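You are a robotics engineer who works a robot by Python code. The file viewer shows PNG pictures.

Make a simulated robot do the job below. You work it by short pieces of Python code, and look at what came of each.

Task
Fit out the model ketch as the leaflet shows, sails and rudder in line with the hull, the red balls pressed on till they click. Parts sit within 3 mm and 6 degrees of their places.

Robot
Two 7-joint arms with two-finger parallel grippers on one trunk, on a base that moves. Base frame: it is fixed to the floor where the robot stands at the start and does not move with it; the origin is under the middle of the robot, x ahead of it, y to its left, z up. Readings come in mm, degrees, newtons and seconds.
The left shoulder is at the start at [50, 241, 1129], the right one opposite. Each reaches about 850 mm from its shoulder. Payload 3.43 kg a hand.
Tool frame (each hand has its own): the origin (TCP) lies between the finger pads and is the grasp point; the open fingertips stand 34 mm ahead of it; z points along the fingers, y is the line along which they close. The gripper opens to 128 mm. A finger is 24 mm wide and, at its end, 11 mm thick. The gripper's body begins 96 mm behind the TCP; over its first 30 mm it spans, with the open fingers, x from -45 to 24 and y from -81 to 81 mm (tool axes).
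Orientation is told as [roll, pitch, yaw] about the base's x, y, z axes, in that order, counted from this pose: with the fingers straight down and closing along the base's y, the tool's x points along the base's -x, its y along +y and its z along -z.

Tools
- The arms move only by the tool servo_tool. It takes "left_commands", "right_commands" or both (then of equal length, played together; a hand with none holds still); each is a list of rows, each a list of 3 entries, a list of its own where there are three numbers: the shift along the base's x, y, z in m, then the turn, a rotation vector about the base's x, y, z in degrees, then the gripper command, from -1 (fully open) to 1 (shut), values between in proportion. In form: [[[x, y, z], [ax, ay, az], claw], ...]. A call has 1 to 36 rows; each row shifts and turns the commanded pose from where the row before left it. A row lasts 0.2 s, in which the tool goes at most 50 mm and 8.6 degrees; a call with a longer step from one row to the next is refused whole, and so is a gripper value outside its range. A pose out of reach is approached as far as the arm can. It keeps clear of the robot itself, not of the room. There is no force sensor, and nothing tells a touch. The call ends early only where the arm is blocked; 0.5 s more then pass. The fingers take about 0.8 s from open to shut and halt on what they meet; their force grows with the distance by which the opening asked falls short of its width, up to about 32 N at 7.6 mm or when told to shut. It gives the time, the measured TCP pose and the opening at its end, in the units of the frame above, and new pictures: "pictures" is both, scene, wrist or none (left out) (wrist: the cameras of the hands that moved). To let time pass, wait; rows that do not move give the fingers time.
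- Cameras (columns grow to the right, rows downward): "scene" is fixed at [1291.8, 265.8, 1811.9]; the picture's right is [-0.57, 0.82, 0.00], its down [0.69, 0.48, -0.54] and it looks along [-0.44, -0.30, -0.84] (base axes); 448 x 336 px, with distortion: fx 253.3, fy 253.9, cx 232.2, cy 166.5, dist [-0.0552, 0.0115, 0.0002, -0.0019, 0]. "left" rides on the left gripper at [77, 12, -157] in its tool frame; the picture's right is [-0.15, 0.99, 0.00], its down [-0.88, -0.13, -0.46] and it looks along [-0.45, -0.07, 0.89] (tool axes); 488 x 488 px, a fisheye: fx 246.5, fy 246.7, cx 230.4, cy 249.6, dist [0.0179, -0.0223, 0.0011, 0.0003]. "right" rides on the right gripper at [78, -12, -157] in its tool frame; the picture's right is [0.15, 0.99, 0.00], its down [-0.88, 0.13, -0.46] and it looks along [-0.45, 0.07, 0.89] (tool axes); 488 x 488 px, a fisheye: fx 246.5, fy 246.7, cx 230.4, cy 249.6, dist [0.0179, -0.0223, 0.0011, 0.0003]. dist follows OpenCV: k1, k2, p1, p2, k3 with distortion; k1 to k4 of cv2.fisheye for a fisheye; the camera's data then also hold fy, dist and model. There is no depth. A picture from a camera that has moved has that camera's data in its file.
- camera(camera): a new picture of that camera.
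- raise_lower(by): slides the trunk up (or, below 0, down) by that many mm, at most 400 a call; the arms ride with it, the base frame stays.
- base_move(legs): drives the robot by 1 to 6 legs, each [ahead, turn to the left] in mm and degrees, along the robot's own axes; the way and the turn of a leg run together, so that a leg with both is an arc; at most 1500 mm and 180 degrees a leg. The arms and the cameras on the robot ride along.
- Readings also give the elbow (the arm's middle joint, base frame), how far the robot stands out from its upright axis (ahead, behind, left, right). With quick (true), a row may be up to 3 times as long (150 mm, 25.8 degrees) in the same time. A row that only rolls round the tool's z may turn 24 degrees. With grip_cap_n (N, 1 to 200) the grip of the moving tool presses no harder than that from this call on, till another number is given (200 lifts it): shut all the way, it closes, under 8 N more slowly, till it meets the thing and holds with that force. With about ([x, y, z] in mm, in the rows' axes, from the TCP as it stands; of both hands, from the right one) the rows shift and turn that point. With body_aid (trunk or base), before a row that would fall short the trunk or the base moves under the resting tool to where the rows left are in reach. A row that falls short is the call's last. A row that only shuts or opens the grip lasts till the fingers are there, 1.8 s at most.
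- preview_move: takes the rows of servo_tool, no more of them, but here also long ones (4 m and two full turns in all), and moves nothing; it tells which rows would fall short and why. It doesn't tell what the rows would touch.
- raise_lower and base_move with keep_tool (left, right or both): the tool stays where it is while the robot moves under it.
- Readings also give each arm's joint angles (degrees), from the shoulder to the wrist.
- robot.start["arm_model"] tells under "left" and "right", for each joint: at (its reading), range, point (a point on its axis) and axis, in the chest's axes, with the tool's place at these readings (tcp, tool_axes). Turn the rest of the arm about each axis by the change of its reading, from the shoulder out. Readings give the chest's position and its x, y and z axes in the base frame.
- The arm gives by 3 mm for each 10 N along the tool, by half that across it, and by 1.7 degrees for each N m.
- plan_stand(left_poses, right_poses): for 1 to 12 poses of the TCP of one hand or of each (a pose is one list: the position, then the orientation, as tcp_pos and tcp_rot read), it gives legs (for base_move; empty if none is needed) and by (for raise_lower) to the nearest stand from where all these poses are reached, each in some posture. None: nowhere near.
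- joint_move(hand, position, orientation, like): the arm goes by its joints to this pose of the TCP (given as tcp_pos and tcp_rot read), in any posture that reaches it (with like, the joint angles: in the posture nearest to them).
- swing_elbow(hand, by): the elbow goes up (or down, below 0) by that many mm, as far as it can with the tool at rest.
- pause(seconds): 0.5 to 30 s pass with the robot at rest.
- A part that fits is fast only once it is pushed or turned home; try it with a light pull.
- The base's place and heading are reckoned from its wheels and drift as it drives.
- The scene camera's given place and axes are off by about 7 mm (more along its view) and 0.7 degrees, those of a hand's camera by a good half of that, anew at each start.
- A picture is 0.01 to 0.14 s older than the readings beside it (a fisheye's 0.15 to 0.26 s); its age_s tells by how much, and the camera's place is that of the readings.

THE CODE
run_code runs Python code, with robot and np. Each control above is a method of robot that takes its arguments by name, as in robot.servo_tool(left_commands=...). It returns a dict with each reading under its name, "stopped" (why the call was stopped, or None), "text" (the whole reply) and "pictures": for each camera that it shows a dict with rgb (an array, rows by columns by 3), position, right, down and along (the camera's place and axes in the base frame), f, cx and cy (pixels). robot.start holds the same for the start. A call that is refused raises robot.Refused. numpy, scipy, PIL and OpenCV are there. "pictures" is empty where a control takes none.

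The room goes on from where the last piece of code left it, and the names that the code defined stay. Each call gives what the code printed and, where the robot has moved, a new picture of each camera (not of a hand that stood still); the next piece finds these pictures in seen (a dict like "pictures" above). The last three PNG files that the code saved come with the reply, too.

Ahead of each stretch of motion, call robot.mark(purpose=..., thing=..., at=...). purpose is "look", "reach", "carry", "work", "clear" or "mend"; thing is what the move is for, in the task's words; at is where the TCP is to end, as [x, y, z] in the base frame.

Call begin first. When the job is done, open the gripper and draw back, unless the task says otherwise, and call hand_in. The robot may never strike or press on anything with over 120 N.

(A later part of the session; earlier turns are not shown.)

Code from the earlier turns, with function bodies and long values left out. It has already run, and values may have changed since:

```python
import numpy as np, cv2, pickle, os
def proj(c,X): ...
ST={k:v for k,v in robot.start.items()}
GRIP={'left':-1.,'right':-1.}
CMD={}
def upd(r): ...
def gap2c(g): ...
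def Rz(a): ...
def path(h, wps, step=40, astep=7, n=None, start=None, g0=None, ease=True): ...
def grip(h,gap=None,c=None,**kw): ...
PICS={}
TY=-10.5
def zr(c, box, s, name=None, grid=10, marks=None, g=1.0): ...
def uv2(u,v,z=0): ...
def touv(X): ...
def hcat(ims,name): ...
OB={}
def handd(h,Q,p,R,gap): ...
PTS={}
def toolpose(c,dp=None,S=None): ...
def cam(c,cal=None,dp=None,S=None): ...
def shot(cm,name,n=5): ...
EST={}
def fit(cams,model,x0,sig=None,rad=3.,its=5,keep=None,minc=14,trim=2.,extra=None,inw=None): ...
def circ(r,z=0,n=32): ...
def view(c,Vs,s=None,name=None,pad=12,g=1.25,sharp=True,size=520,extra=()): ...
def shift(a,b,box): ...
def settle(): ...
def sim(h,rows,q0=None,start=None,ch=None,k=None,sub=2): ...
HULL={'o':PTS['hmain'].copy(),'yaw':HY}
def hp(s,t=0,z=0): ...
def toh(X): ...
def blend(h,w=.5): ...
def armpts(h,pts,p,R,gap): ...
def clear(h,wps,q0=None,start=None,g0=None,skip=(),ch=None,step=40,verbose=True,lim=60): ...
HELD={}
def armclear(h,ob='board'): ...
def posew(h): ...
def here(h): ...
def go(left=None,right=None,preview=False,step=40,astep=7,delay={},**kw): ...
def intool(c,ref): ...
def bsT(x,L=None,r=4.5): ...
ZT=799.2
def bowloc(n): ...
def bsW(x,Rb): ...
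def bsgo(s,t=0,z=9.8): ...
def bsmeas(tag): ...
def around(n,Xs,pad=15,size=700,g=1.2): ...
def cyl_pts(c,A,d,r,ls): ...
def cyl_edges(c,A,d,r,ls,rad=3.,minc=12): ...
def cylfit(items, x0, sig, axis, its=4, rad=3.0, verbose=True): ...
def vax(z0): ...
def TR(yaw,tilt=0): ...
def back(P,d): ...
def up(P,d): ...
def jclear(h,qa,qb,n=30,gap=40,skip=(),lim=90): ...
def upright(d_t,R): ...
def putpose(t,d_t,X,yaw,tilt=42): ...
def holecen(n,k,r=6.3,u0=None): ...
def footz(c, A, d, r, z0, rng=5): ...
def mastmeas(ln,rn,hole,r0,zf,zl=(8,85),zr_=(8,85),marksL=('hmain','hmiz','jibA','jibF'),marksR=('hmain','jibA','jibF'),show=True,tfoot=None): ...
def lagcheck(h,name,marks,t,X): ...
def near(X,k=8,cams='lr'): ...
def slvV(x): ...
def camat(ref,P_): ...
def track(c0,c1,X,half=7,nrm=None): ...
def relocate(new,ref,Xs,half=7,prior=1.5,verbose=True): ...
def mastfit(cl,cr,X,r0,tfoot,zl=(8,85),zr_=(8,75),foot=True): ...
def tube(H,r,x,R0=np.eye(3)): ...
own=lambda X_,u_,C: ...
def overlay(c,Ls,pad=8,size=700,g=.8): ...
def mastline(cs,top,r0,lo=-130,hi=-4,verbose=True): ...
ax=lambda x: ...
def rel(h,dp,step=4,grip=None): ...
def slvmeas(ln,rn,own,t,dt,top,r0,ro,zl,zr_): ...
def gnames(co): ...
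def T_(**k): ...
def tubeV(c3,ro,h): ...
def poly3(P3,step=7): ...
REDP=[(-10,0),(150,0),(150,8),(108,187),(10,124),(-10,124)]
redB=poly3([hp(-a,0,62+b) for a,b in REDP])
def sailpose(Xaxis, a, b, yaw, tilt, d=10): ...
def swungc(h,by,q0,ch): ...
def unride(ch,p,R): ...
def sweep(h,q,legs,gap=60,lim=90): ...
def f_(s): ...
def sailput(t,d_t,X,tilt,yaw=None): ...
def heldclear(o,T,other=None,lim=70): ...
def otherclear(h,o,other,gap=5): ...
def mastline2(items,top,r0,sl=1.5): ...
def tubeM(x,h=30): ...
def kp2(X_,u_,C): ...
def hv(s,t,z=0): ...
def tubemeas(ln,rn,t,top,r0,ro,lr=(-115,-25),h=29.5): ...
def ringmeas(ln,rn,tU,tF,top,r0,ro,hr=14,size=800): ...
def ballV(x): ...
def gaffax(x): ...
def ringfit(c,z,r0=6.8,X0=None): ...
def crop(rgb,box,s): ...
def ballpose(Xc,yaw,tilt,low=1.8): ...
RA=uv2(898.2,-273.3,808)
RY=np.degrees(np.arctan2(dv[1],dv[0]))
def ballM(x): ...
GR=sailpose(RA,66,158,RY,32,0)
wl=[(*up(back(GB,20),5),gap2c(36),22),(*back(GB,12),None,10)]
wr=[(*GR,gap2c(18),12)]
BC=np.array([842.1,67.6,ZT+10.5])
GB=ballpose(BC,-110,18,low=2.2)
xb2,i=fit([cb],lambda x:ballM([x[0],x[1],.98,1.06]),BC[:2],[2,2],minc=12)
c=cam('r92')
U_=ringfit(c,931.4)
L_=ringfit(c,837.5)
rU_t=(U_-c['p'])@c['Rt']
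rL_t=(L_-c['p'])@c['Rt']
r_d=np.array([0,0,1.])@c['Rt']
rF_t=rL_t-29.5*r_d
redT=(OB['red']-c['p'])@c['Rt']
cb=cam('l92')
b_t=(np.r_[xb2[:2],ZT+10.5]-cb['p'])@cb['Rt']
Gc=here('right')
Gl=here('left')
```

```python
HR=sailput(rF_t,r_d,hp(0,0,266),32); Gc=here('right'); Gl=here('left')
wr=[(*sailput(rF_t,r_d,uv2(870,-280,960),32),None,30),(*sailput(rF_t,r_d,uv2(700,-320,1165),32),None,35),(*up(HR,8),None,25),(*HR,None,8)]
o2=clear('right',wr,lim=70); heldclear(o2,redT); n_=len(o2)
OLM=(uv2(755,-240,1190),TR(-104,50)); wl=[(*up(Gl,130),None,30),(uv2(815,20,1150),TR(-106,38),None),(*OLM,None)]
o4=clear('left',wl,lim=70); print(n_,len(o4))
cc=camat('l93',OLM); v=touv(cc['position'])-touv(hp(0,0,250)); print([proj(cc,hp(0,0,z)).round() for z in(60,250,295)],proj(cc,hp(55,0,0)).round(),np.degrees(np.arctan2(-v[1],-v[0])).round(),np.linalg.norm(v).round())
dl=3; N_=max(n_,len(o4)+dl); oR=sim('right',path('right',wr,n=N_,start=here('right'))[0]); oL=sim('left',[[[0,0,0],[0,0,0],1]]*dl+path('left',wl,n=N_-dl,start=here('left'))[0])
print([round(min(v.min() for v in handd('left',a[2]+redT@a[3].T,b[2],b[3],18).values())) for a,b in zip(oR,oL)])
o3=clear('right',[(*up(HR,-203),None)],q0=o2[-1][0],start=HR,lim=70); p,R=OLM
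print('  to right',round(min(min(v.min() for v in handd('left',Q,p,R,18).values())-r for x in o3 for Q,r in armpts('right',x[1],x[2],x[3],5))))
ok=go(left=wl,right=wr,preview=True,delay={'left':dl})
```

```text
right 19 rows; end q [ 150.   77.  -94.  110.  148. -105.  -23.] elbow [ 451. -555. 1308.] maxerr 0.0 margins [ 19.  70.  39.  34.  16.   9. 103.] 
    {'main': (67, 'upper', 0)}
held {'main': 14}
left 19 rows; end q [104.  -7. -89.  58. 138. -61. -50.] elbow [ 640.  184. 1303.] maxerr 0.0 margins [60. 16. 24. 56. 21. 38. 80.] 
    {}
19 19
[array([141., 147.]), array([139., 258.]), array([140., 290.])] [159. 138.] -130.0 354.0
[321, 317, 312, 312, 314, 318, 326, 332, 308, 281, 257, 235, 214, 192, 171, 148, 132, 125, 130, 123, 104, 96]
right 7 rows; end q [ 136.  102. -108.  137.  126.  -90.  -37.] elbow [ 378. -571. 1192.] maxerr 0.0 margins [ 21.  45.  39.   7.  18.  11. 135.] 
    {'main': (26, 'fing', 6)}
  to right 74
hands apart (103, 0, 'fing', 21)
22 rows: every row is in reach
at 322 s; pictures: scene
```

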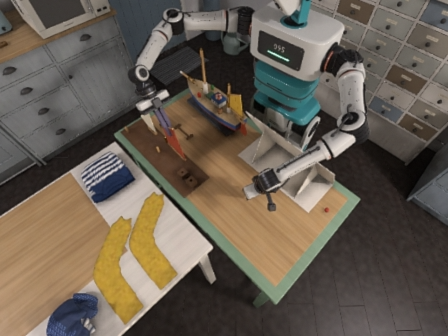

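```python
assert ok
go(left=wl,right=wr,delay={'left':dl})
settle(); shot('left','l94',12); shot('right','r94',10)
Xs=[hp(0,0,200),hp(0,0,310),hp(-40,0,266)]
hcat([around('l94',Xs,size=850,pad=15),zr(PICS['r94'],(225,20,285,165),6,g=1.2)],'a.png')
```

```text
left 22 rows at [ 698.6 -374.9 1190.1] err [-0.  -1.3  0.1] [-0.  -0.3  0. ] gap 17.0 q [104.  -7. -89.  59. 138. -61. -50.] el [ 645.  189. 1303.]
right 22 rows at [ 530.6 -371.6 1326.7] err [ 0.7 -0.1  0.5] [-0.  -0.1  0.2] gap 3.0 q [ 149.   77.  -92.  110.  148. -106.  -23.] el [ 446. -552. 1308.]
at 327 s; pictures: scene, right, left, a.png
```

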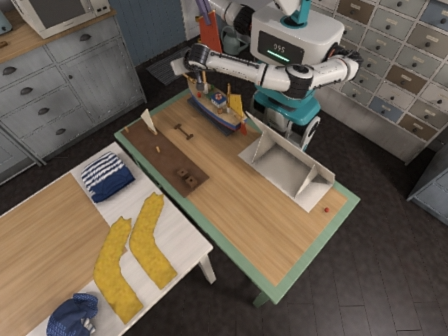

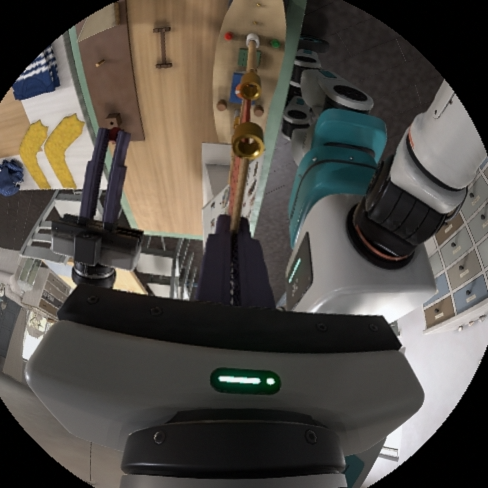

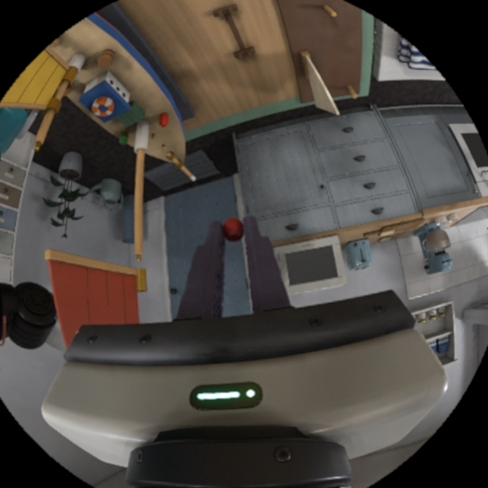

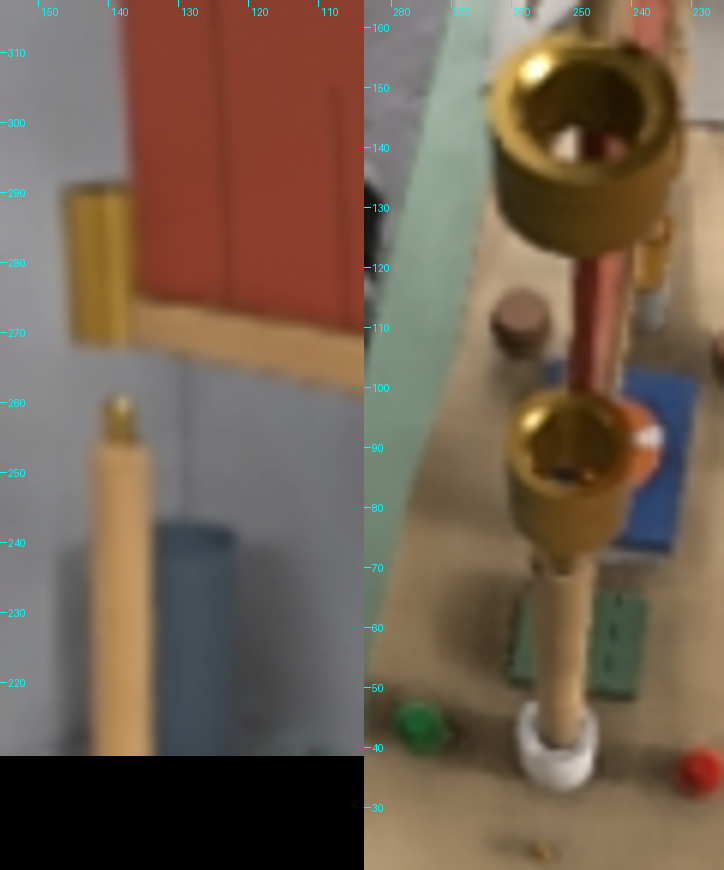

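```python
print('in hand',shift(PICS['r93'],PICS['r94'],(236,132,262,158)))
cl,cr=cam('l94'),cam('r94')
A,d,r=mastline2([(cl,np.linspace(-150,-4,40)),(cr,np.linspace(-165,-12,30))],hp(0,0,243),6); zs=footz(cl,A,d,r,0,5); print(zs); ShM=A+d*zs[0]
A,d,B=tubemeas('l94','r94',rF_t,ShM,6,9.8,lr=(-165,-12))
```

```text
in hand [-0.09  0.24]
   l94 80 of 80 side+ -0.00 side- -0.03 mad 0.15
   r94 45 of 60 side+ -0.14 side- 0.00 mad 0.17
(np.float64(-0.1), 24)
   l94 80 of 80 side+ -0.02 side- 0.03 mad 0.17
   r94 45 of 60 side+ -0.17 side- -0.00 mad 0.20
mast [  1.23  -0.23 242.9 ] [ 0.01 -0.03] tube [ -0.9    0.49 264.56] 9.92 0.15 own [  0.03   1.12 265.65] off [-2.14  0.73] above shoulder 21.7
at 327 s; pictures: a.png
```

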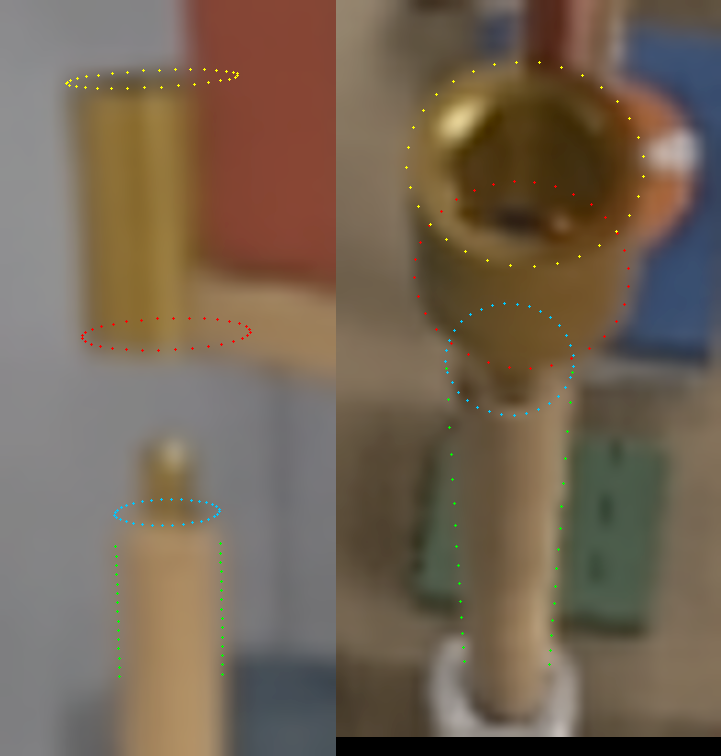

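```python
rF_t=(B-cr['p'])@cr['Rt']
EST['right']=CMD['right']; pC,RC=CMD['right']; dp=hv(1.9,-.65)
go(right=[(pC+dp+[0,0,-8],RC,None,6),(pC+dp+[0,0,-17.5],RC,None,4)])
settle(); shot('left','l95',12); shot('right','r95',10)
A,d,B=tubemeas('l95','r95',rF_t,ShM,6,9.9,lr=(-165,-20))
```

```text
right 5 rows at [ 530.1 -374.5 1308.1] err [ 1.2 -1.3 -0.6] [-0.  -0.   0.3] gap 3.0 q [ 148.   79.  -92.  113.  146. -104.  -24.] el [ 443. -557. 1291.]
   l95 79 of 80 side+ -0.10 side- -0.04 mad 0.18
   r95 42 of 60 side+ 0.11 side- 0.06 mad 0.17
mast [  1.22  -0.49 242.9 ] [-0.23  0.01] tube [  0.68   0.17 246.3 ] 10.15 0.11 own [  0.67  -0.13 246.46] off [-0.53  0.66] above shoulder 3.4
at 329 s; pictures: scene, right, a.png
```

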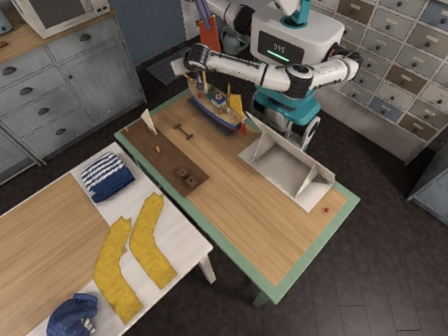

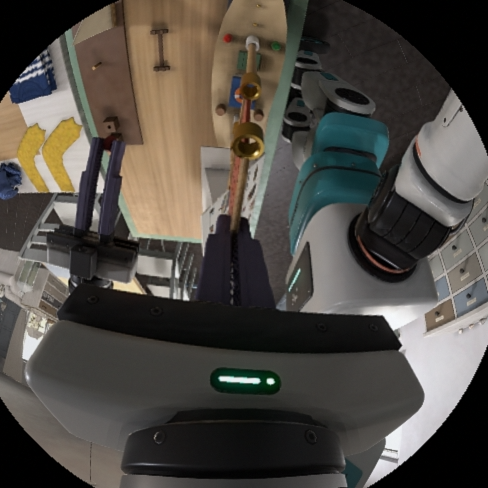

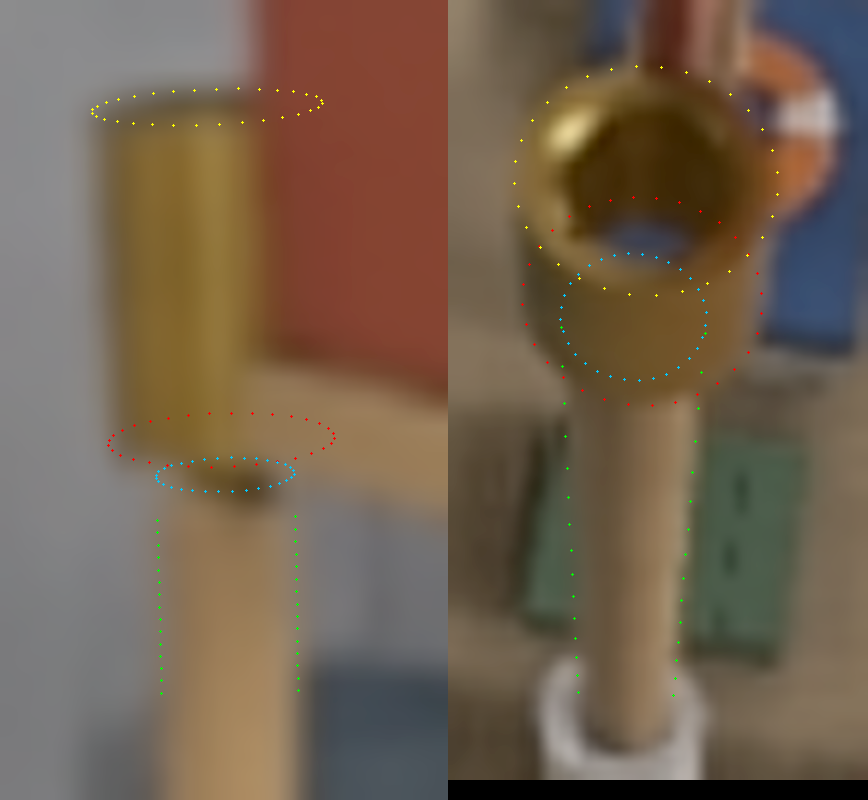

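```python
EST['right']=CMD['right']; pC,RC=CMD['right']; dp=hv(.35,-.45)
go(right=[(pC+dp+[0,0,-1],RC,None,1.5),(pC+dp+[0,0,-6.5],RC,None,1.8)])
settle(); shot('left','l96',12); shot('right','r96',10)
A,d,B=tubemeas('l96','r96',rF_t,ShM,6,9.9,lr=(-165,-20))
print('in hand',shift(PICS['r95'],PICS['r96'],(236,132,262,158)),shift(PICS['r95'],PICS['r96'],(243,86,259,100)))
```

```text
right 5 rows at [ 529.5 -374.  1302. ] err [ 1.2 -0.6 -0.2] [-0.  -0.   0.3] gap 3.0 q [ 148.   80.  -92.  114.  146. -104.  -24.] el [ 438. -556. 1291.]
   l96 80 of 80 side+ 0.06 side- 0.06 mad 0.14
   r96 45 of 60 side+ -0.26 side- -0.14 mad 0.24
mast [  1.5   -0.55 242.9 ] [ 0.26 -0.26] tube [  0.65  -0.37 241.09] 10.17 0.21 own [  1.13  -0.45 240.97] off [-0.84  0.17] above shoulder -1.8
in hand [-0.06 -0.  ] [-0.03  0.01]
at 331 s; pictures: scene, right, a.png
```

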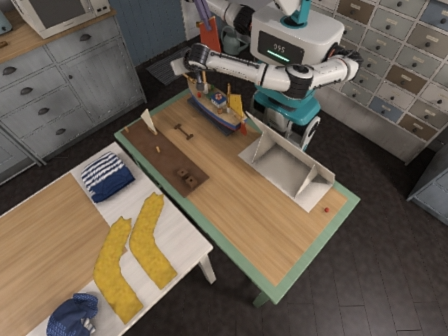

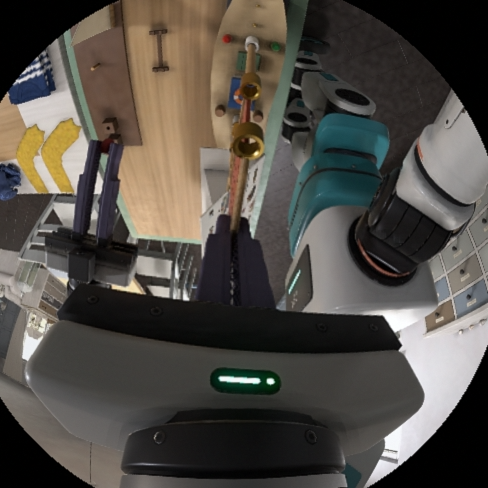

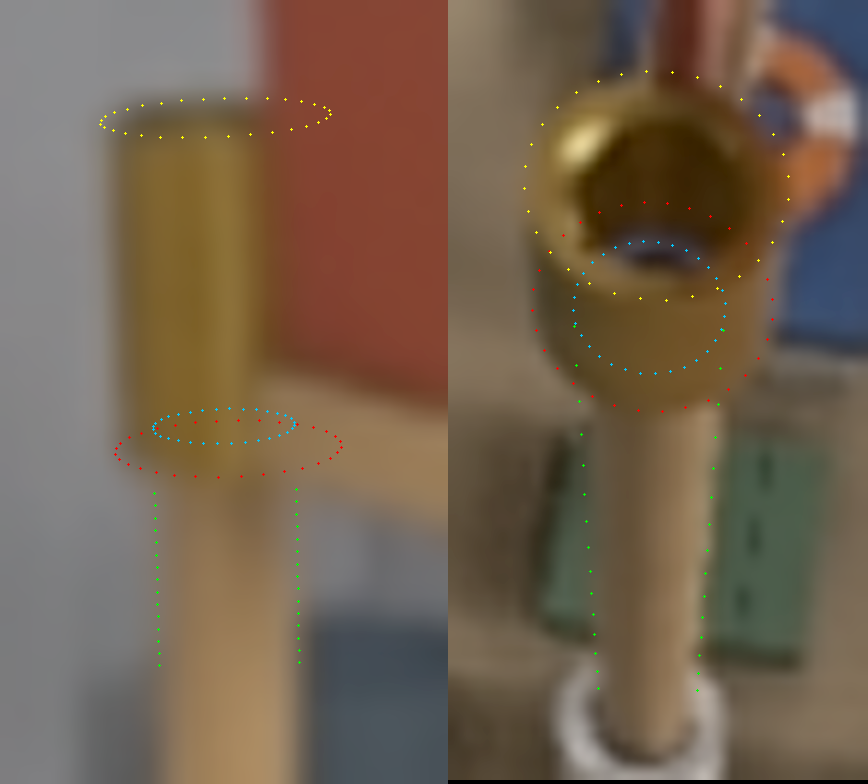

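```python
EST['right']=CMD['right']; pC,RC=CMD['right']; dp=hv(.3,-.1)
go(right=[(pC+dp+[0,0,-6],RC,None,3)])
shot('right','r97',6); s1=shift(PICS['r95'],PICS['r97'],(236,132,262,158)); dz=posew('right')[0][2]-1302.0; print(s1,dz)
if np.abs(s1).max()<.7 and dz<-4.3:
    # upper ring bottom is 109 above the foot
    go(right=[(pC+dp+[0,0,-90],RC,None,12),(pC+dp+[0,0,-102],RC,None,4)])
    settle(); shot('left','l98',12); shot('right','r98',10)
    print('in hand',shift(PICS['r95'],PICS['r98'],(236,122,262,134)))
    ringmeas('l98','r98',rU_t,rF_t,ShM,6,9.9)
```

```text
right 4 rows at [ 531.5 -374.3 1295.7] err [ 3.3 -0.6 -0.5] [-0.  -0.   0.3] gap 3.0 q [ 147.   81.  -92.  115.  146. -104.  -24.] el [ 436. -558. 1285.]
[-0.01 -0.02] -6.2999999999999545
right 11 rows at [ 528.6 -373.8 1200.2] err [ 0.4 -0.1  0. ] [-0.  -0.1  0.2] gap 3.0 q [138.  94. -96. 130. 137. -96. -31.] el [ 400. -568. 1230.]
in hand [1.61 0.67]
L mast top along [0.6 0.8] -0.03 [ 0.  -0.  -0.  -0.  -0.  -0.1 -0.1 -0.6]
L ring along [0.6 0.8] -0.49 [ 0.1  0.  -0.  -0.  -0.1 -0.2]
L tube along [0.6 0.8] 0.01 [ 1.   1.   0.9  0.9  1.2  0.9  4.2 -0. ]
L mast low along [0.6 0.8] 0.82 [0.6 0.8 0.9 0.9 0.9 0.8 0.7 0.7]
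ring-mast -0.46 tube-mast -0.81
ring bottom above shoulder 6.5
at 335 s; pictures: scene, right, a.png
```

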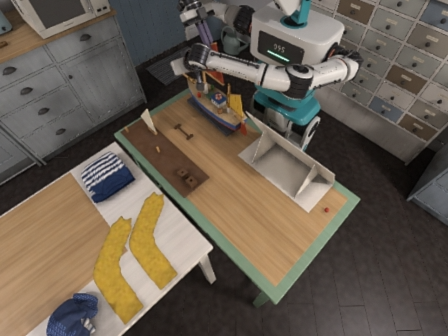

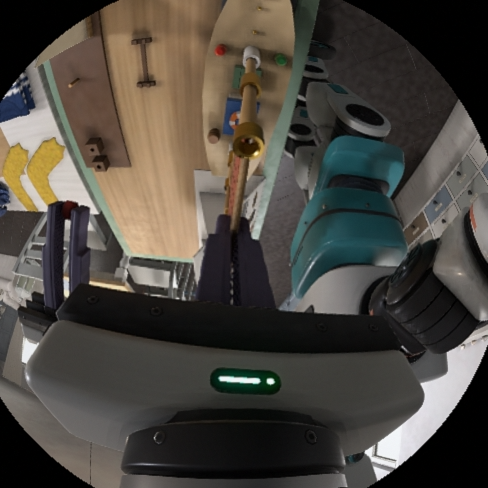

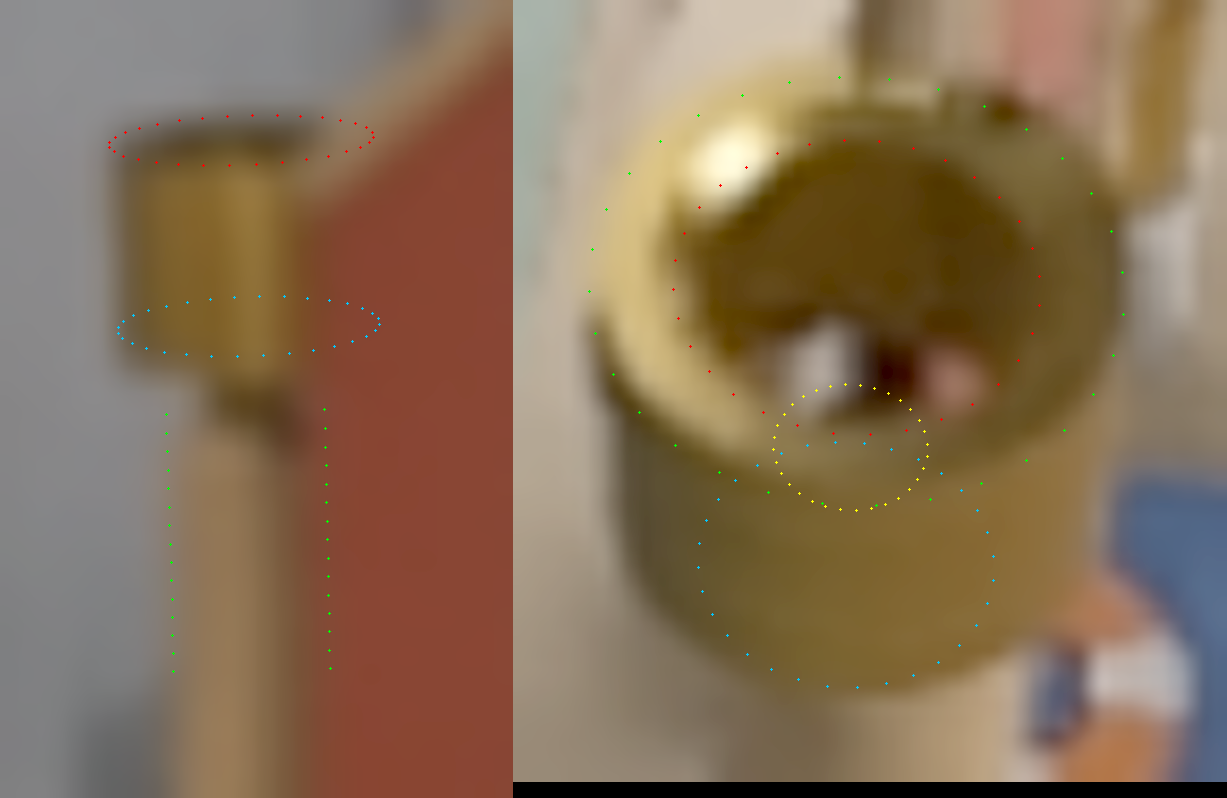

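```python
cr=cam('r98'); U=cr['p']+cr['Rt']@rU_t; L=cr['p']+cr['Rt']@rL_t; dd=(U-L)/np.linalg.norm(U-L)
ls=np.arange(12,62,4.); Ue,N,ok=cyl_edges(cr,L,dd,6,ls,3); Pn,n=cyl_pts(cr,L,dd,6,ls); off=((Ue-proj(cr,Pn))*N).sum(1)/np.linalg.norm(proj(cr,Pn+n)-proj(cr,Pn),axis=1)
print((Rz(-HULL['yaw'])@n[0]).round(2),off[:len(ls)].round(1),off[len(ls):].round(1),ok.astype(int))
hcat([overlay(cr,[Pn,U+circ(9.9),L+circ(9.9),U+circ(9.9)-dd*15.5],size=900,pad=5,g=.7)],'a.png')
```

```text
[ 0.14 -0.99 -0.  ] [ 0.7 -0.6 -0.7 -1.6 -0.2 -0.2  1.4  1.2  0.7  0.5 -0.3 -0.2  1.7] [ 0.3  0.2  0.2  0.6  0.7  0.6  0.9  1.1  1.   1.2 -0.3  2.4  1.8] [1 1 1 0 1 1 1 1 1 1 1 1 0 1 1 1 1 1 1 1 1 1 1 1 0 1]
at 335 s; pictures: a.png
```

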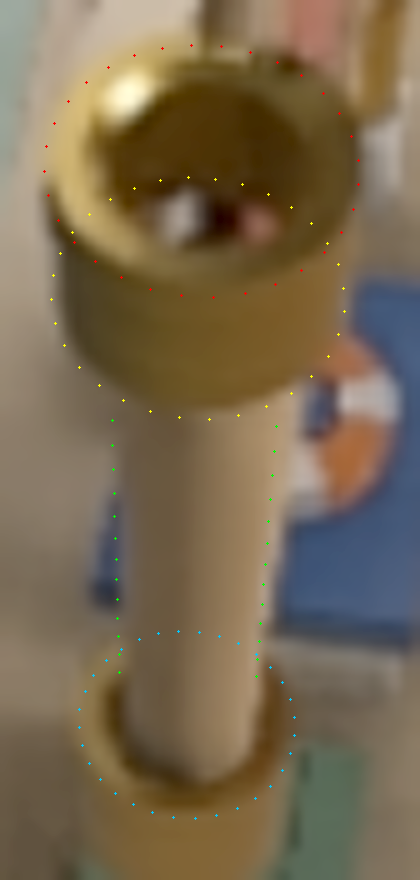

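```python
EST['right']=CMD['right']; pC,RC=CMD['right']; dp=hv(.25,.35); z0_=posew('right')[0][2]
go(right=[(pC+dp+[0,0,-1],RC,None,1.5),(pC+dp+[0,0,-8.5],RC,None,2)])
settle(); shot('left','l99',12); shot('right','r99',10)
print('dz',posew('right')[0][2]-z0_,'in hand',shift(PICS['r98'],PICS['r99'],(236,132,262,158)))
ringmeas('l99','r99',rU_t,rF_t,ShM,6,9.9,hr=15.5)
```

```text
right 6 rows at [ 528.5 -374.2 1191.9] err [ 0.  -0.2  0.2] [-0.  -0.   0.3] gap 3.0 q [137.  95. -96. 130. 136. -96. -32.] el [ 400. -567. 1226.]
dz -8.700000000000045 in hand [ 0.14 -0.08]
L mast top along [0.6 0.8] -0.52 [-0.1 -0.3 -0.4 -0.7 -0.8 -0.6  3.5  4. ]
L ring along [0.6 0.8] -0.06 [-0.3 -0.4 -0.4 -0.4 -0.5 -0.6]
L tube along [0.6 0.8] 1.03 [1.  0.7 0.7 0.9 1.1 1.2 1.3 1.3]
L mast low along [0.6 0.8] 0.42 [-0.  -0.1  0.1  0.3  0.5  0.8  0.9  1.1]
ring-mast 0.46 tube-mast 0.61
ring bottom above shoulder -3.4
at 337 s; pictures: scene, right, a.png
```

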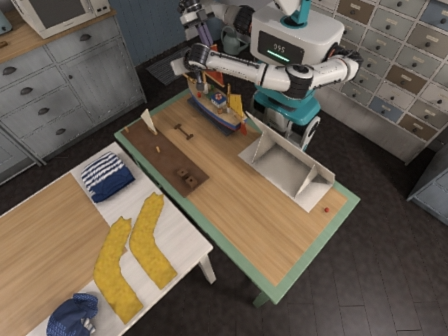

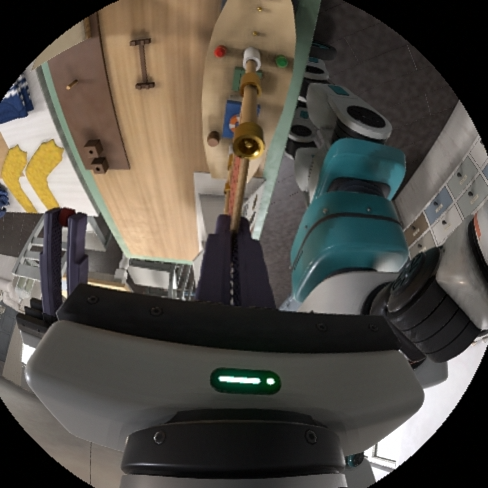

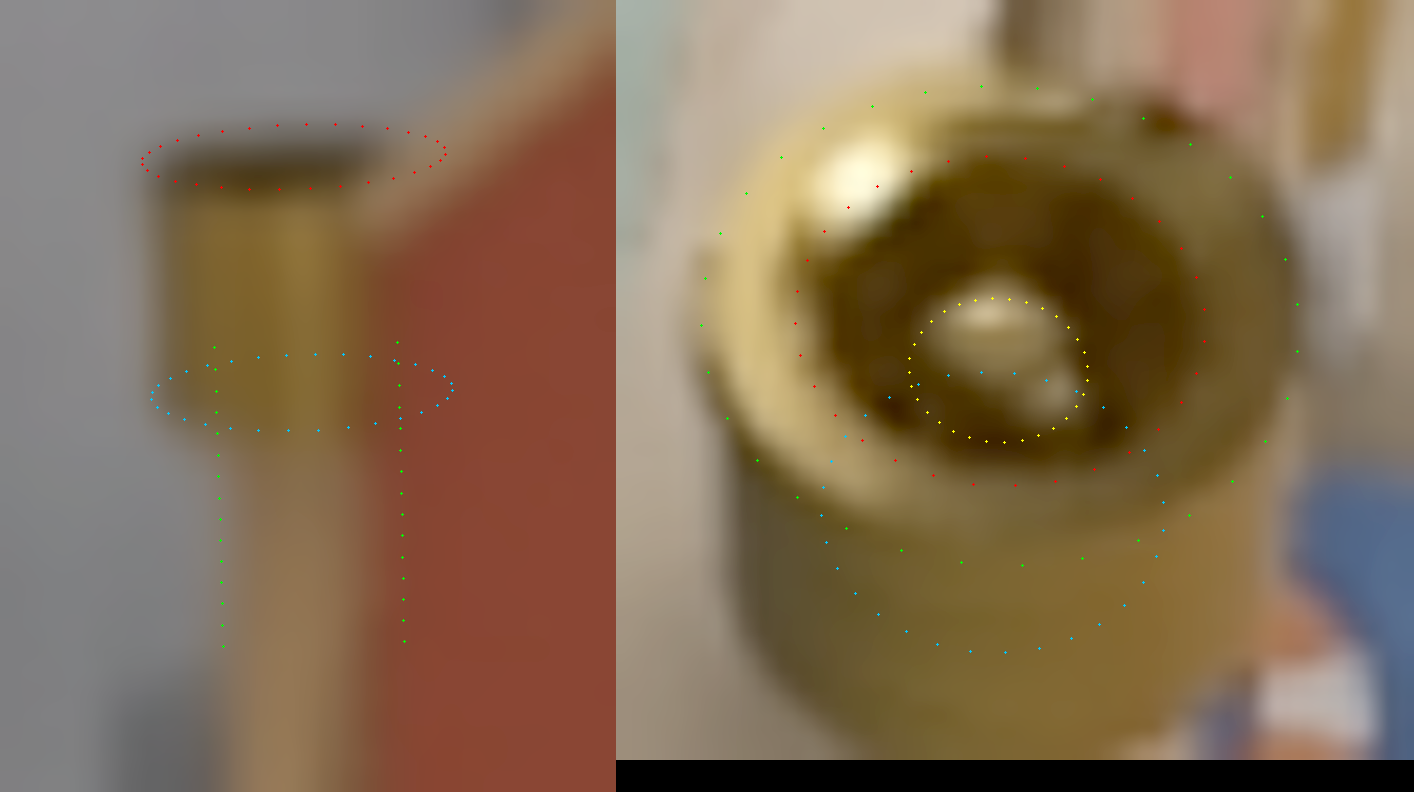

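```python
cr=cam('r99'); zF=toh(cr['p']+cr['Rt']@rF_t)[2]; print(zF)
EST['right']=CMD['right']; pC,RC=CMD['right']; dp=hv(-.1,-.1)
wr=[(pC+dp+[0,0,72-zF],RC,None,10),(pC+dp+[0,0,60.8-zF],RC,None,3.5)]
assert go(right=wr,preview=True)
go(right=wr)
settle(); shot('left','l100',12); shot('right','r100',10)
Xs=[hp(0,0,0),hp(0,0,260),hp(-180,0,40),hp(-180,0,180)]
hcat([around('l100',Xs,size=900,pad=12),zr(PICS['r100'],(215,50,285,225),5,g=1.2)],'a.png')
```

```text
130.56392233905126
11 rows: every row is in reach
right 11 rows at [ 529.  -374.3 1123.9] err [ 0.6 -0.4  2. ] [-0.  -0.2  0.1] gap 3.0 q [ 133.  102. -104.  137.  126.  -90.  -38.] el [ 370. -567. 1191.]
at 340 s; pictures: scene, right, a.png
```

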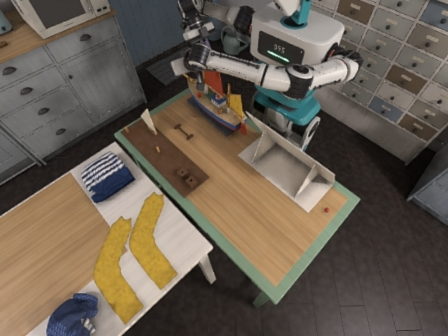

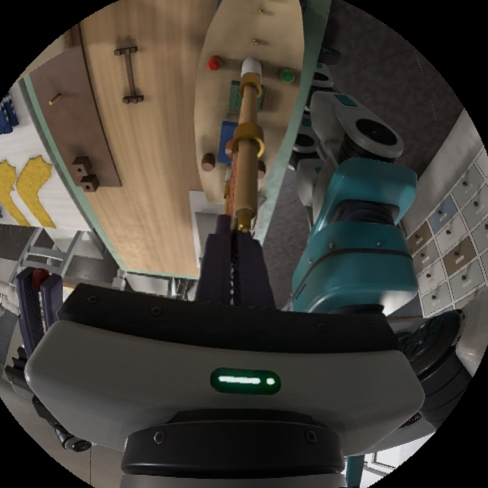

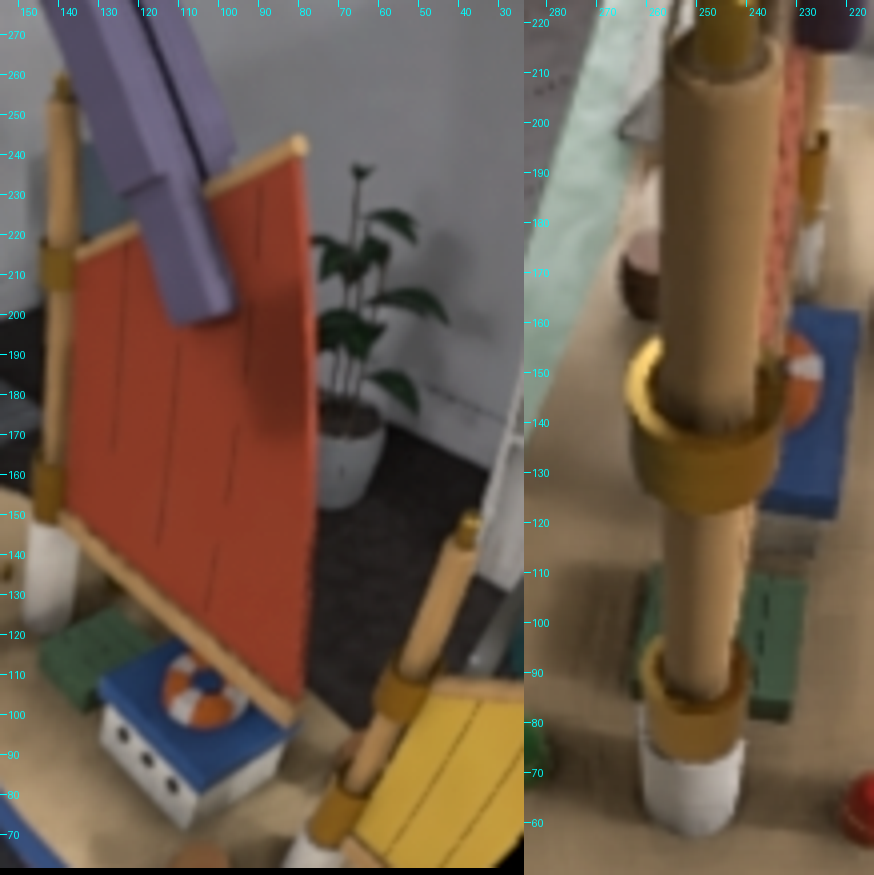

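```python
OB['red']=redB
print(near(uv2(902,-400,815),14))
Xs=[uv2(902,-360,800),uv2(902,-440,800),uv2(902,-400,830)]
hcat([around(n,Xs,size=520,pad=10,g=1.7) for n in('r49','r57','r50')],'a.png')
hcat([around(n,Xs,size=520,pad=10,g=1.7) for n in('r76','l94','l46')],'b.png')
```

```text
[(254, 'r58', [165, 234]), (254, 'r59', [165, 234]), (261, 'r87', [271, 12]), (262, 'r86', [273, 12]), (282, 'r76', [314, 43]), (282, 'r77', [314, 42]), (288, 'r57', [172, 217]), (306, 'r85', [264, 26]), (355, 'r50', [120, 121]), (355, 'r52', [121, 120]), (355, 'r53', [121, 121]), (355, 'r54', [121, 120]), (355, 'r56', [120, 121]), (372, 'r75', [290, 57])]
at 340 s; pictures: a.png, b.png
```

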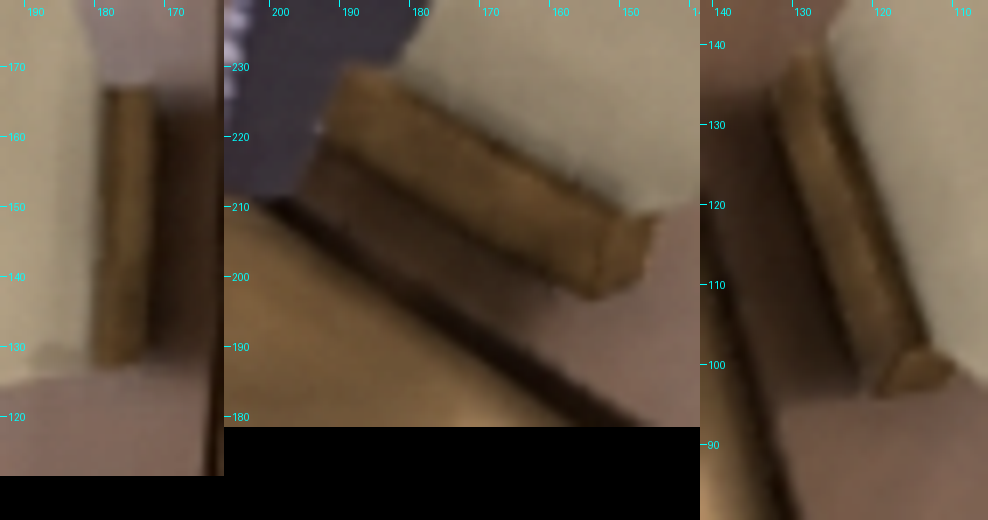

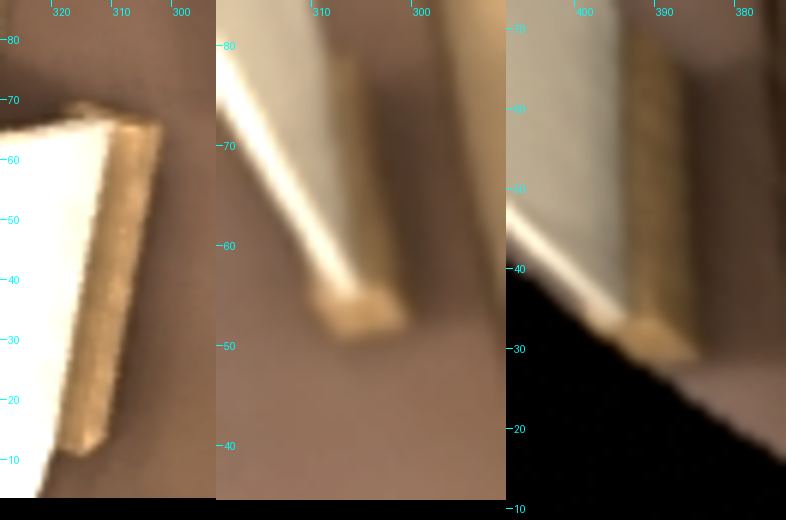

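```python
def barV(x):
    V=np.array([[a*x[3]/2,b*x[4]/2,z] for a in np.linspace(-1,1,7) for b in(-1,1) for z in(0,x[5])]); return V@Rz(TY+90+x[2]).T+uv2(x[0],x[1],x[6])
def notplate(X_,u_,C): return (C[:,-1].sum(1)<C[:,0].sum(1)*1.45)&(C[:,-1,2]<150)
cs=[cam(n) for n in('r49','r57','r50','r76','l94','l46','r75','r85')]
xj,i=fit(cs,barV,[902,-398,0,60,12,13,808],[3,4,2,4,2,3,1],keep=notplate,minc=8,rad=3); print(xj.round(2),i['mad'],i['n'])
hcat([view(c,[barV(xj)],size=400,g=1.6) for c in cs[:4]],'a.png'); hcat([view(c,[barV(xj)],size=400,g=1.6) for c in cs[4:]],'b.png')
X,res=T_(r49=(263.5,116),r50=(82,247),l88=(394.5,84.5)); print('top',touv(X).round(1),res); JT=X
X,res=T_(r49=(192.5,201.5),r50=(84.5,84),r57=(96.5,220.5),l88=(373,81.5)); print('tack',touv(X).round(1),res); JK=X
```

```text
[ 901.72 -399.98   -0.17   58.95   14.3     8.01  809.11] 0.22 540
top [ 901.2 -370.9  986.8] [[-0.7, 0.8], [-0.7, 1.2], [-0.7, -1.1]]
tack [ 900.  -487.4  858.8] [[-1.6, 0.5], [-0.1, 1.0], [-0.4, -0.2], [1.0, -0.5]]
at 340 s; pictures: a.png, b.png
```

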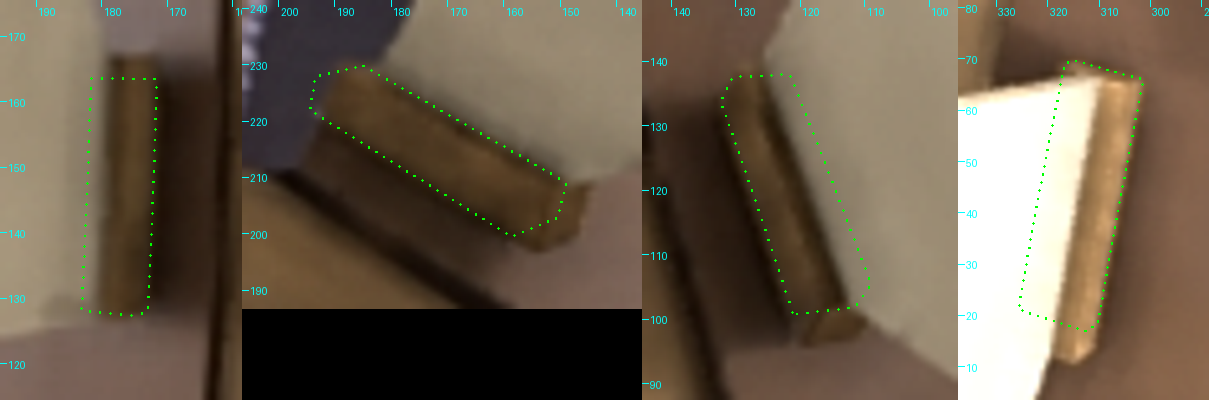

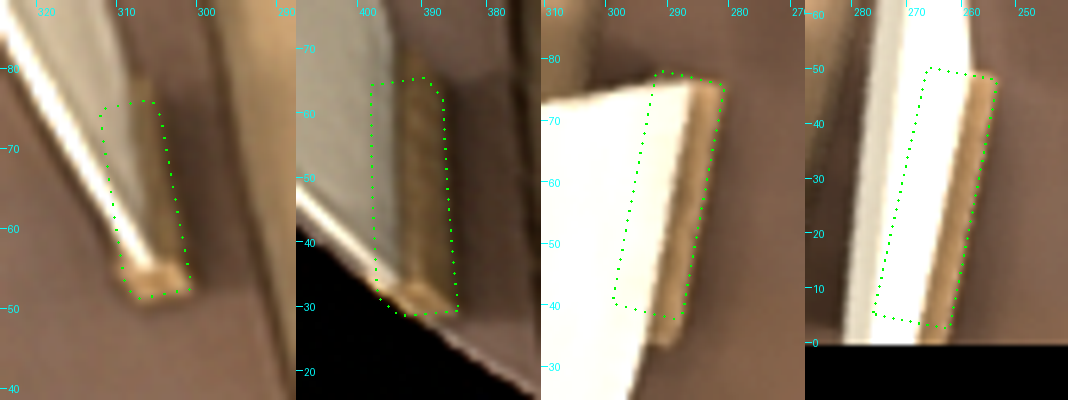

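```python
xj,i=fit(cs,barV,[901.7,-403,0,65,14,10,808.3],[2,2,1,3,2,2,.5],keep=notplate,minc=8,rad=2.5); print(xj.round(2),i['mad'],i['n'])
hcat([view(c,[barV(xj)],size=400,g=1.6) for c in cs[:4]],'a.png'); hcat([view(c,[barV(xj)],size=400,g=1.6) for c in cs[4:]],'b.png')
JB=uv2(xj[0],xj[1],808.3); JY=TY+90+xj[2]
JIBP=[(32,0),(32,11),(32,178),(-85,50),(-32,11),(-32,0)]
OB['jib']=poly3([JB+Rz(JY)@[a,0,b] for a,b in JIBP[1:]+JIBP[:1]]) if False else poly3([JB+Rz(JY)@[a,0,b] for a,b in [(32,0),(32,178),(-85,50),(-32,11),(-32,0)]])
jibB=poly3([hp(55.3-a,0,1.5+b) for a,b in [(32,0),(32,178),(-85,50),(-32,11),(-32,0)]])
print(toh(PTS['jibA']),toh(PTS['jibF']))
Pr=CMD['right']; HELD['right']=None
for tl,a,b,dd_ in[(40,-8,92,8),(30,-5,95,8),(48,-5,85,8)]:
    GJ=sailpose(JB,a,b,JY,tl,dd_); preJ=up(back(GJ,72),8); print(tl,touv(GJ[0]).round())
    wr=[(*back(Pr,60),gap2c(26),18),(uv2(740,-400,1170),TR(88,34),None),(*up(preJ,20),None),(*preJ,gap2c(24),20)]
    o=clear('right',wr+[(*GJ,None)],start=Pr,g0=gap2c(26),lim=60); otherclear('right',o,'left',26)
    jT=(OB['jib']-GJ[0])@GJ[1]; j_t=(JB-GJ[0])@GJ[1]; j_d=np.array([0,0,1.])@GJ[1]; HJ=sailput(j_t,j_d,hp(55.3,0,22),tl); j_=OB.pop('jib')
    w2=[(*up(GJ,22),None,8),(*sailput(j_t,j_d,uv2(830,-420,930),tl),None),(*sailput(j_t,j_d,uv2(660,-410,960),tl),None),(*up(HJ,20),None,25),(*HJ,None,8),(*up(HJ,-20.5),None)]
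    o2=clear('right',w2,q0=o[-1][0],start=GJ,lim=70); heldclear(o2,jT,'left'); OB['jib']=j_
```

```text
[ 901.72 -404.13   -0.26   66.84   14.22    7.91  808.94] 0.26 547
[35.24 -0.18  4.97] [75.27 -0.17  4.86]
40 [ 902. -417.  906.]
right 19 rows; end q [  76.   45.  -97.   21.  139.  -89. -115.] elbow [ 623. -444. 1169.] maxerr 16.6 margins [33. 45. 33.  8. 20. 15. 57.] 
    {'jib': (2, 'fing', 16), 'main': (14, 'fing', 4), 'red': (13, 'fing', 1)}
to left 72
right 18 rows; end q [  94.  121. -100.  120.  124.  -81.  -87.] elbow [ 262. -547. 1214.] maxerr 0.0 margins [74. 26. 47. 21. 26. 26. 58.] 
    {'deck': (66, 'fing', 17), 'lanterns': (67, 'fing', 17), 'main': (27, 'upper', 0), 'slvMain': (32, 'fing', 17), 'red': (22, 'fing', 14)}
held {'deck': 2, 'lanterns': 35, 'bowsprit': 6, 'main': 18, 'slvMain': 9, 'red': 9}
30 [ 902. -413.  910.]
right 18 rows; end q [  84.   46. -110.   32.  138.  -81. -108.] elbow [ 622. -453. 1196.] maxerr 0.0 margins [33. 45. 32.  8. 25. 15. 62.] 
    {'main': (17, 'fing', 4), 'red': (13, 'fing', 1), 'jib': (11, 'fing', 17)}
to left 71
right 18 rows; end q [ 114.  120. -107.  124.  111.  -91.  -74.] elbow [ 280. -548. 1167.] maxerr 0.0 margins [53. 27. 36. 20. 26. 18. 64.] 
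    {'deck': (67, 'fing', 17), 'bowsprit': (69, 'fing', 17), 'main': (35, 'fing', 14), 'slvMain': (32, 'fing', 17), 'red': (25, 'fing', 14)}
held {'deck': 1, 'lanterns': 34, 'bowsprit': 2, 'main': 21, 'slvMain': 11, 'red': 11}
48 [ 902. -415.  899.]
right 19 rows; end q [  62.   44.  -47.   22.  105.  -96. -113.] elbow [ 610. -446. 1131.] maxerr 30.4 margins [33. 45. 33.  8. 15. 13. 58.] 
    {'main': (15, 'fing', 4), 'red': (13, 'fing', 1), 'jib': (-6, 'fing', 17)}
to left 72
right 18 rows; end q [  61.  122.  -87.  119.  144.  -66. -108.] elbow [ 277. -544. 1300.] maxerr 0.0 margins [96. 22. 60. 21. 10. 19. 60.] 
    {'deck': (64, 'fing', 17), 'lanterns': (55, 'fing', 17), 'main': (23, 'fing', 17), 'slvMain': (25, 'fing', 17), 'red': (13, 'fing', 14)}
held {'deck': 5, 'lanterns': 26, 'bowsprit': 17, 'main': 15, 'slvMain': 7, 'red': 8}
at 340 s; pictures: a.png, b.png
```

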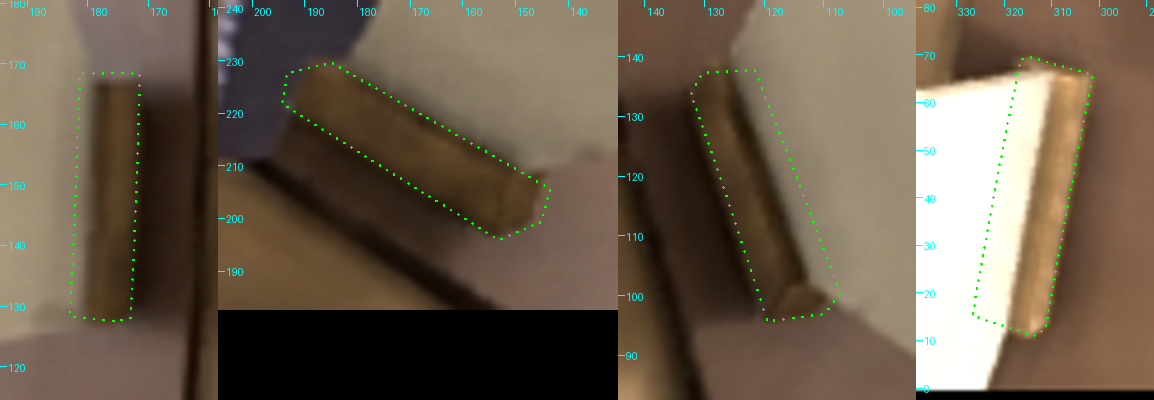

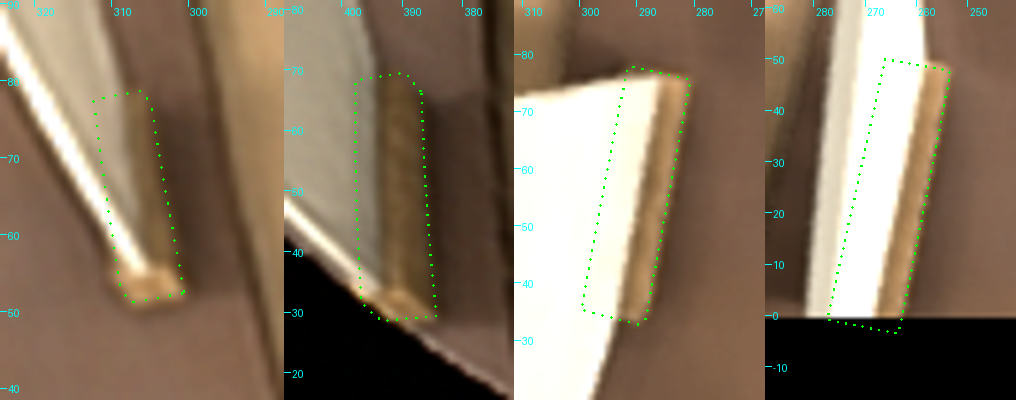

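```python
OB['main']=np.array([hp(-z*k,0,z) for z in range(0,256,4) for k in(0,.05)])
for tl,a,b,dd_ in[(24,0,108,6),(18,2,112,6)]:
    GJ=sailpose(JB,a,b,JY,tl,dd_); preJ=up(back(GJ,62),6); print(tl,touv(GJ[0]).round())
    wr=[(*up(back(Pr,70),12),gap2c(26),18),(uv2(700,-340,1185),TR(88,29),None),(*up(preJ,35),None),(*preJ,gap2c(24),20)]
    o=clear('right',wr+[(*GJ,None)],start=Pr,g0=gap2c(26),lim=60); otherclear('right',o,'left',26)
    jT=(OB['jib']-GJ[0])@GJ[1]; j_t=(JB-GJ[0])@GJ[1]; j_d=np.array([0,0,1.])@GJ[1]; HJ=sailput(j_t,j_d,hp(55.3,0,22),tl); j_=OB.pop('jib')
    w2=[(*up(GJ,22),None,8),(*sailput(j_t,j_d,uv2(830,-425,930),tl),None),(*sailput(j_t,j_d,uv2(660,-410,965),tl),None),(*up(HJ,20),None,25),(*HJ,None,8),(*up(HJ,-20.5),None)]
    o2=clear('right',w2,q0=o[-1][0],start=GJ,lim=70); heldclear(o2,jT,'left'); OB['jib']=j_
```

```text
24 [ 902. -407.  922.]
right 19 rows; end q [  89.   49. -112.   44.  131.  -77.  -99.] elbow [ 614. -465. 1217.] maxerr 0.0 margins [32. 45. 34.  8. 28. 12. 72.] 
    {'main': (20, 'fing', 5), 'red': (13, 'fing', 1), 'jib': (11, 'fing', 18)}
to left 46
right 18 rows; end q [ 116.  118. -105.  129.  108.  -94.  -66.] elbow [ 292. -552. 1168.] maxerr 0.0 margins [46. 29. 33. 15. 33. 14. 73.] 
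    {'main': (31, 'fing', 14), 'slvMain': (35, 'fing', 17), 'red': (21, 'fing', 14)}
held {'deck': 1, 'lanterns': 36, 'bowsprit': 2, 'main': 21, 'slvMain': 11, 'red': 11}
18 [ 902. -404.  926.]
right 19 rows; end q [  92.   50. -113.   50.  124.  -74.  -92.] elbow [ 611. -468. 1228.] maxerr 0.0 margins [32. 45. 34.  8. 28. 12. 80.] 
    {'main': (19, 'fing', 5), 'red': (13, 'fing', 1), 'jib': (11, 'fing', 18)}
to left 46
right 18 rows; end q [ 116.  115. -104.  133.  105.  -96.  -61.] elbow [ 304. -556. 1174.] maxerr 0.0 margins [43. 32. 32. 11. 40. 11. 80.] 
    {'main': (32, 'fing', 17), 'slvMain': (37, 'fing', 17), 'red': (22, 'fing', 17)}
held {'deck': 1, 'lanterns': 36, 'bowsprit': 2, 'main': 21, 'slvMain': 11, 'red': 11}
at 340 s; pictures: none, as the robot has not moved
```

```python
tl=24; GJ=sailpose(JB,0,108,JY,tl,6); preJ=up(back(GJ,62),6)
wr=[(*up(back(Pr,66),28),gap2c(26),18),(uv2(690,-352,1195),TR(88,29),None),(*up(preJ,35),None),(*preJ,gap2c(24),20)]
o=clear('right',wr+[(*GJ,None)],start=Pr,g0=gap2c(26),lim=60); otherclear('right',o,'left',26)
assert go(right=wr,preview=True)
robot.mark(purpose='clear',thing='red sail',at=wr[0][0].round().tolist())
grip('right',gap=26)
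robot.mark(purpose='reach',thing='jib',at=GJ[0].round().tolist())
go(right=wr); armclear('right','main')
settle(); shot('right','r101',10); shot('left','l101',10); c=cam('r101')
hcat([overlay(c,[barV(xj),np.linspace(JT,JK,14)],size=850,g=.7,pad=20),around('l101',[hp(0,0,0),hp(0,0,260),hp(-180,0,40),hp(-180,0,180)],size=850,pad=12)],'a.png')
```

```text
right 20 rows; end q [  89.   49. -112.   44.  131.  -77.  -99.] elbow [ 614. -465. 1217.] maxerr 0.0 margins [31. 45. 34.  8. 28. 12. 72.] 
    {'main': (22, 'fing', 0), 'red': (13, 'fing', 1), 'jib': (11, 'fing', 19)}
to left 56
18 rows: every row is in reach
right gap 26.0 [526.6, -373.0, 1121.2] None
right 18 rows at [ 809.6 -590.4  981.7] err [ 1.7 -1.5 -2.7] [ 0.   0.1 -0.2] gap 23.9 q [  96.   50. -115.   40.  132.  -84. -100.] el [ 605. -470. 1241.]
right main {'fing': 302, 'body': 252, 'cam': 353, 'wrist': 312, 'fore': 121, 'upper': 68}
at 346 s; pictures: scene, right, a.png
```

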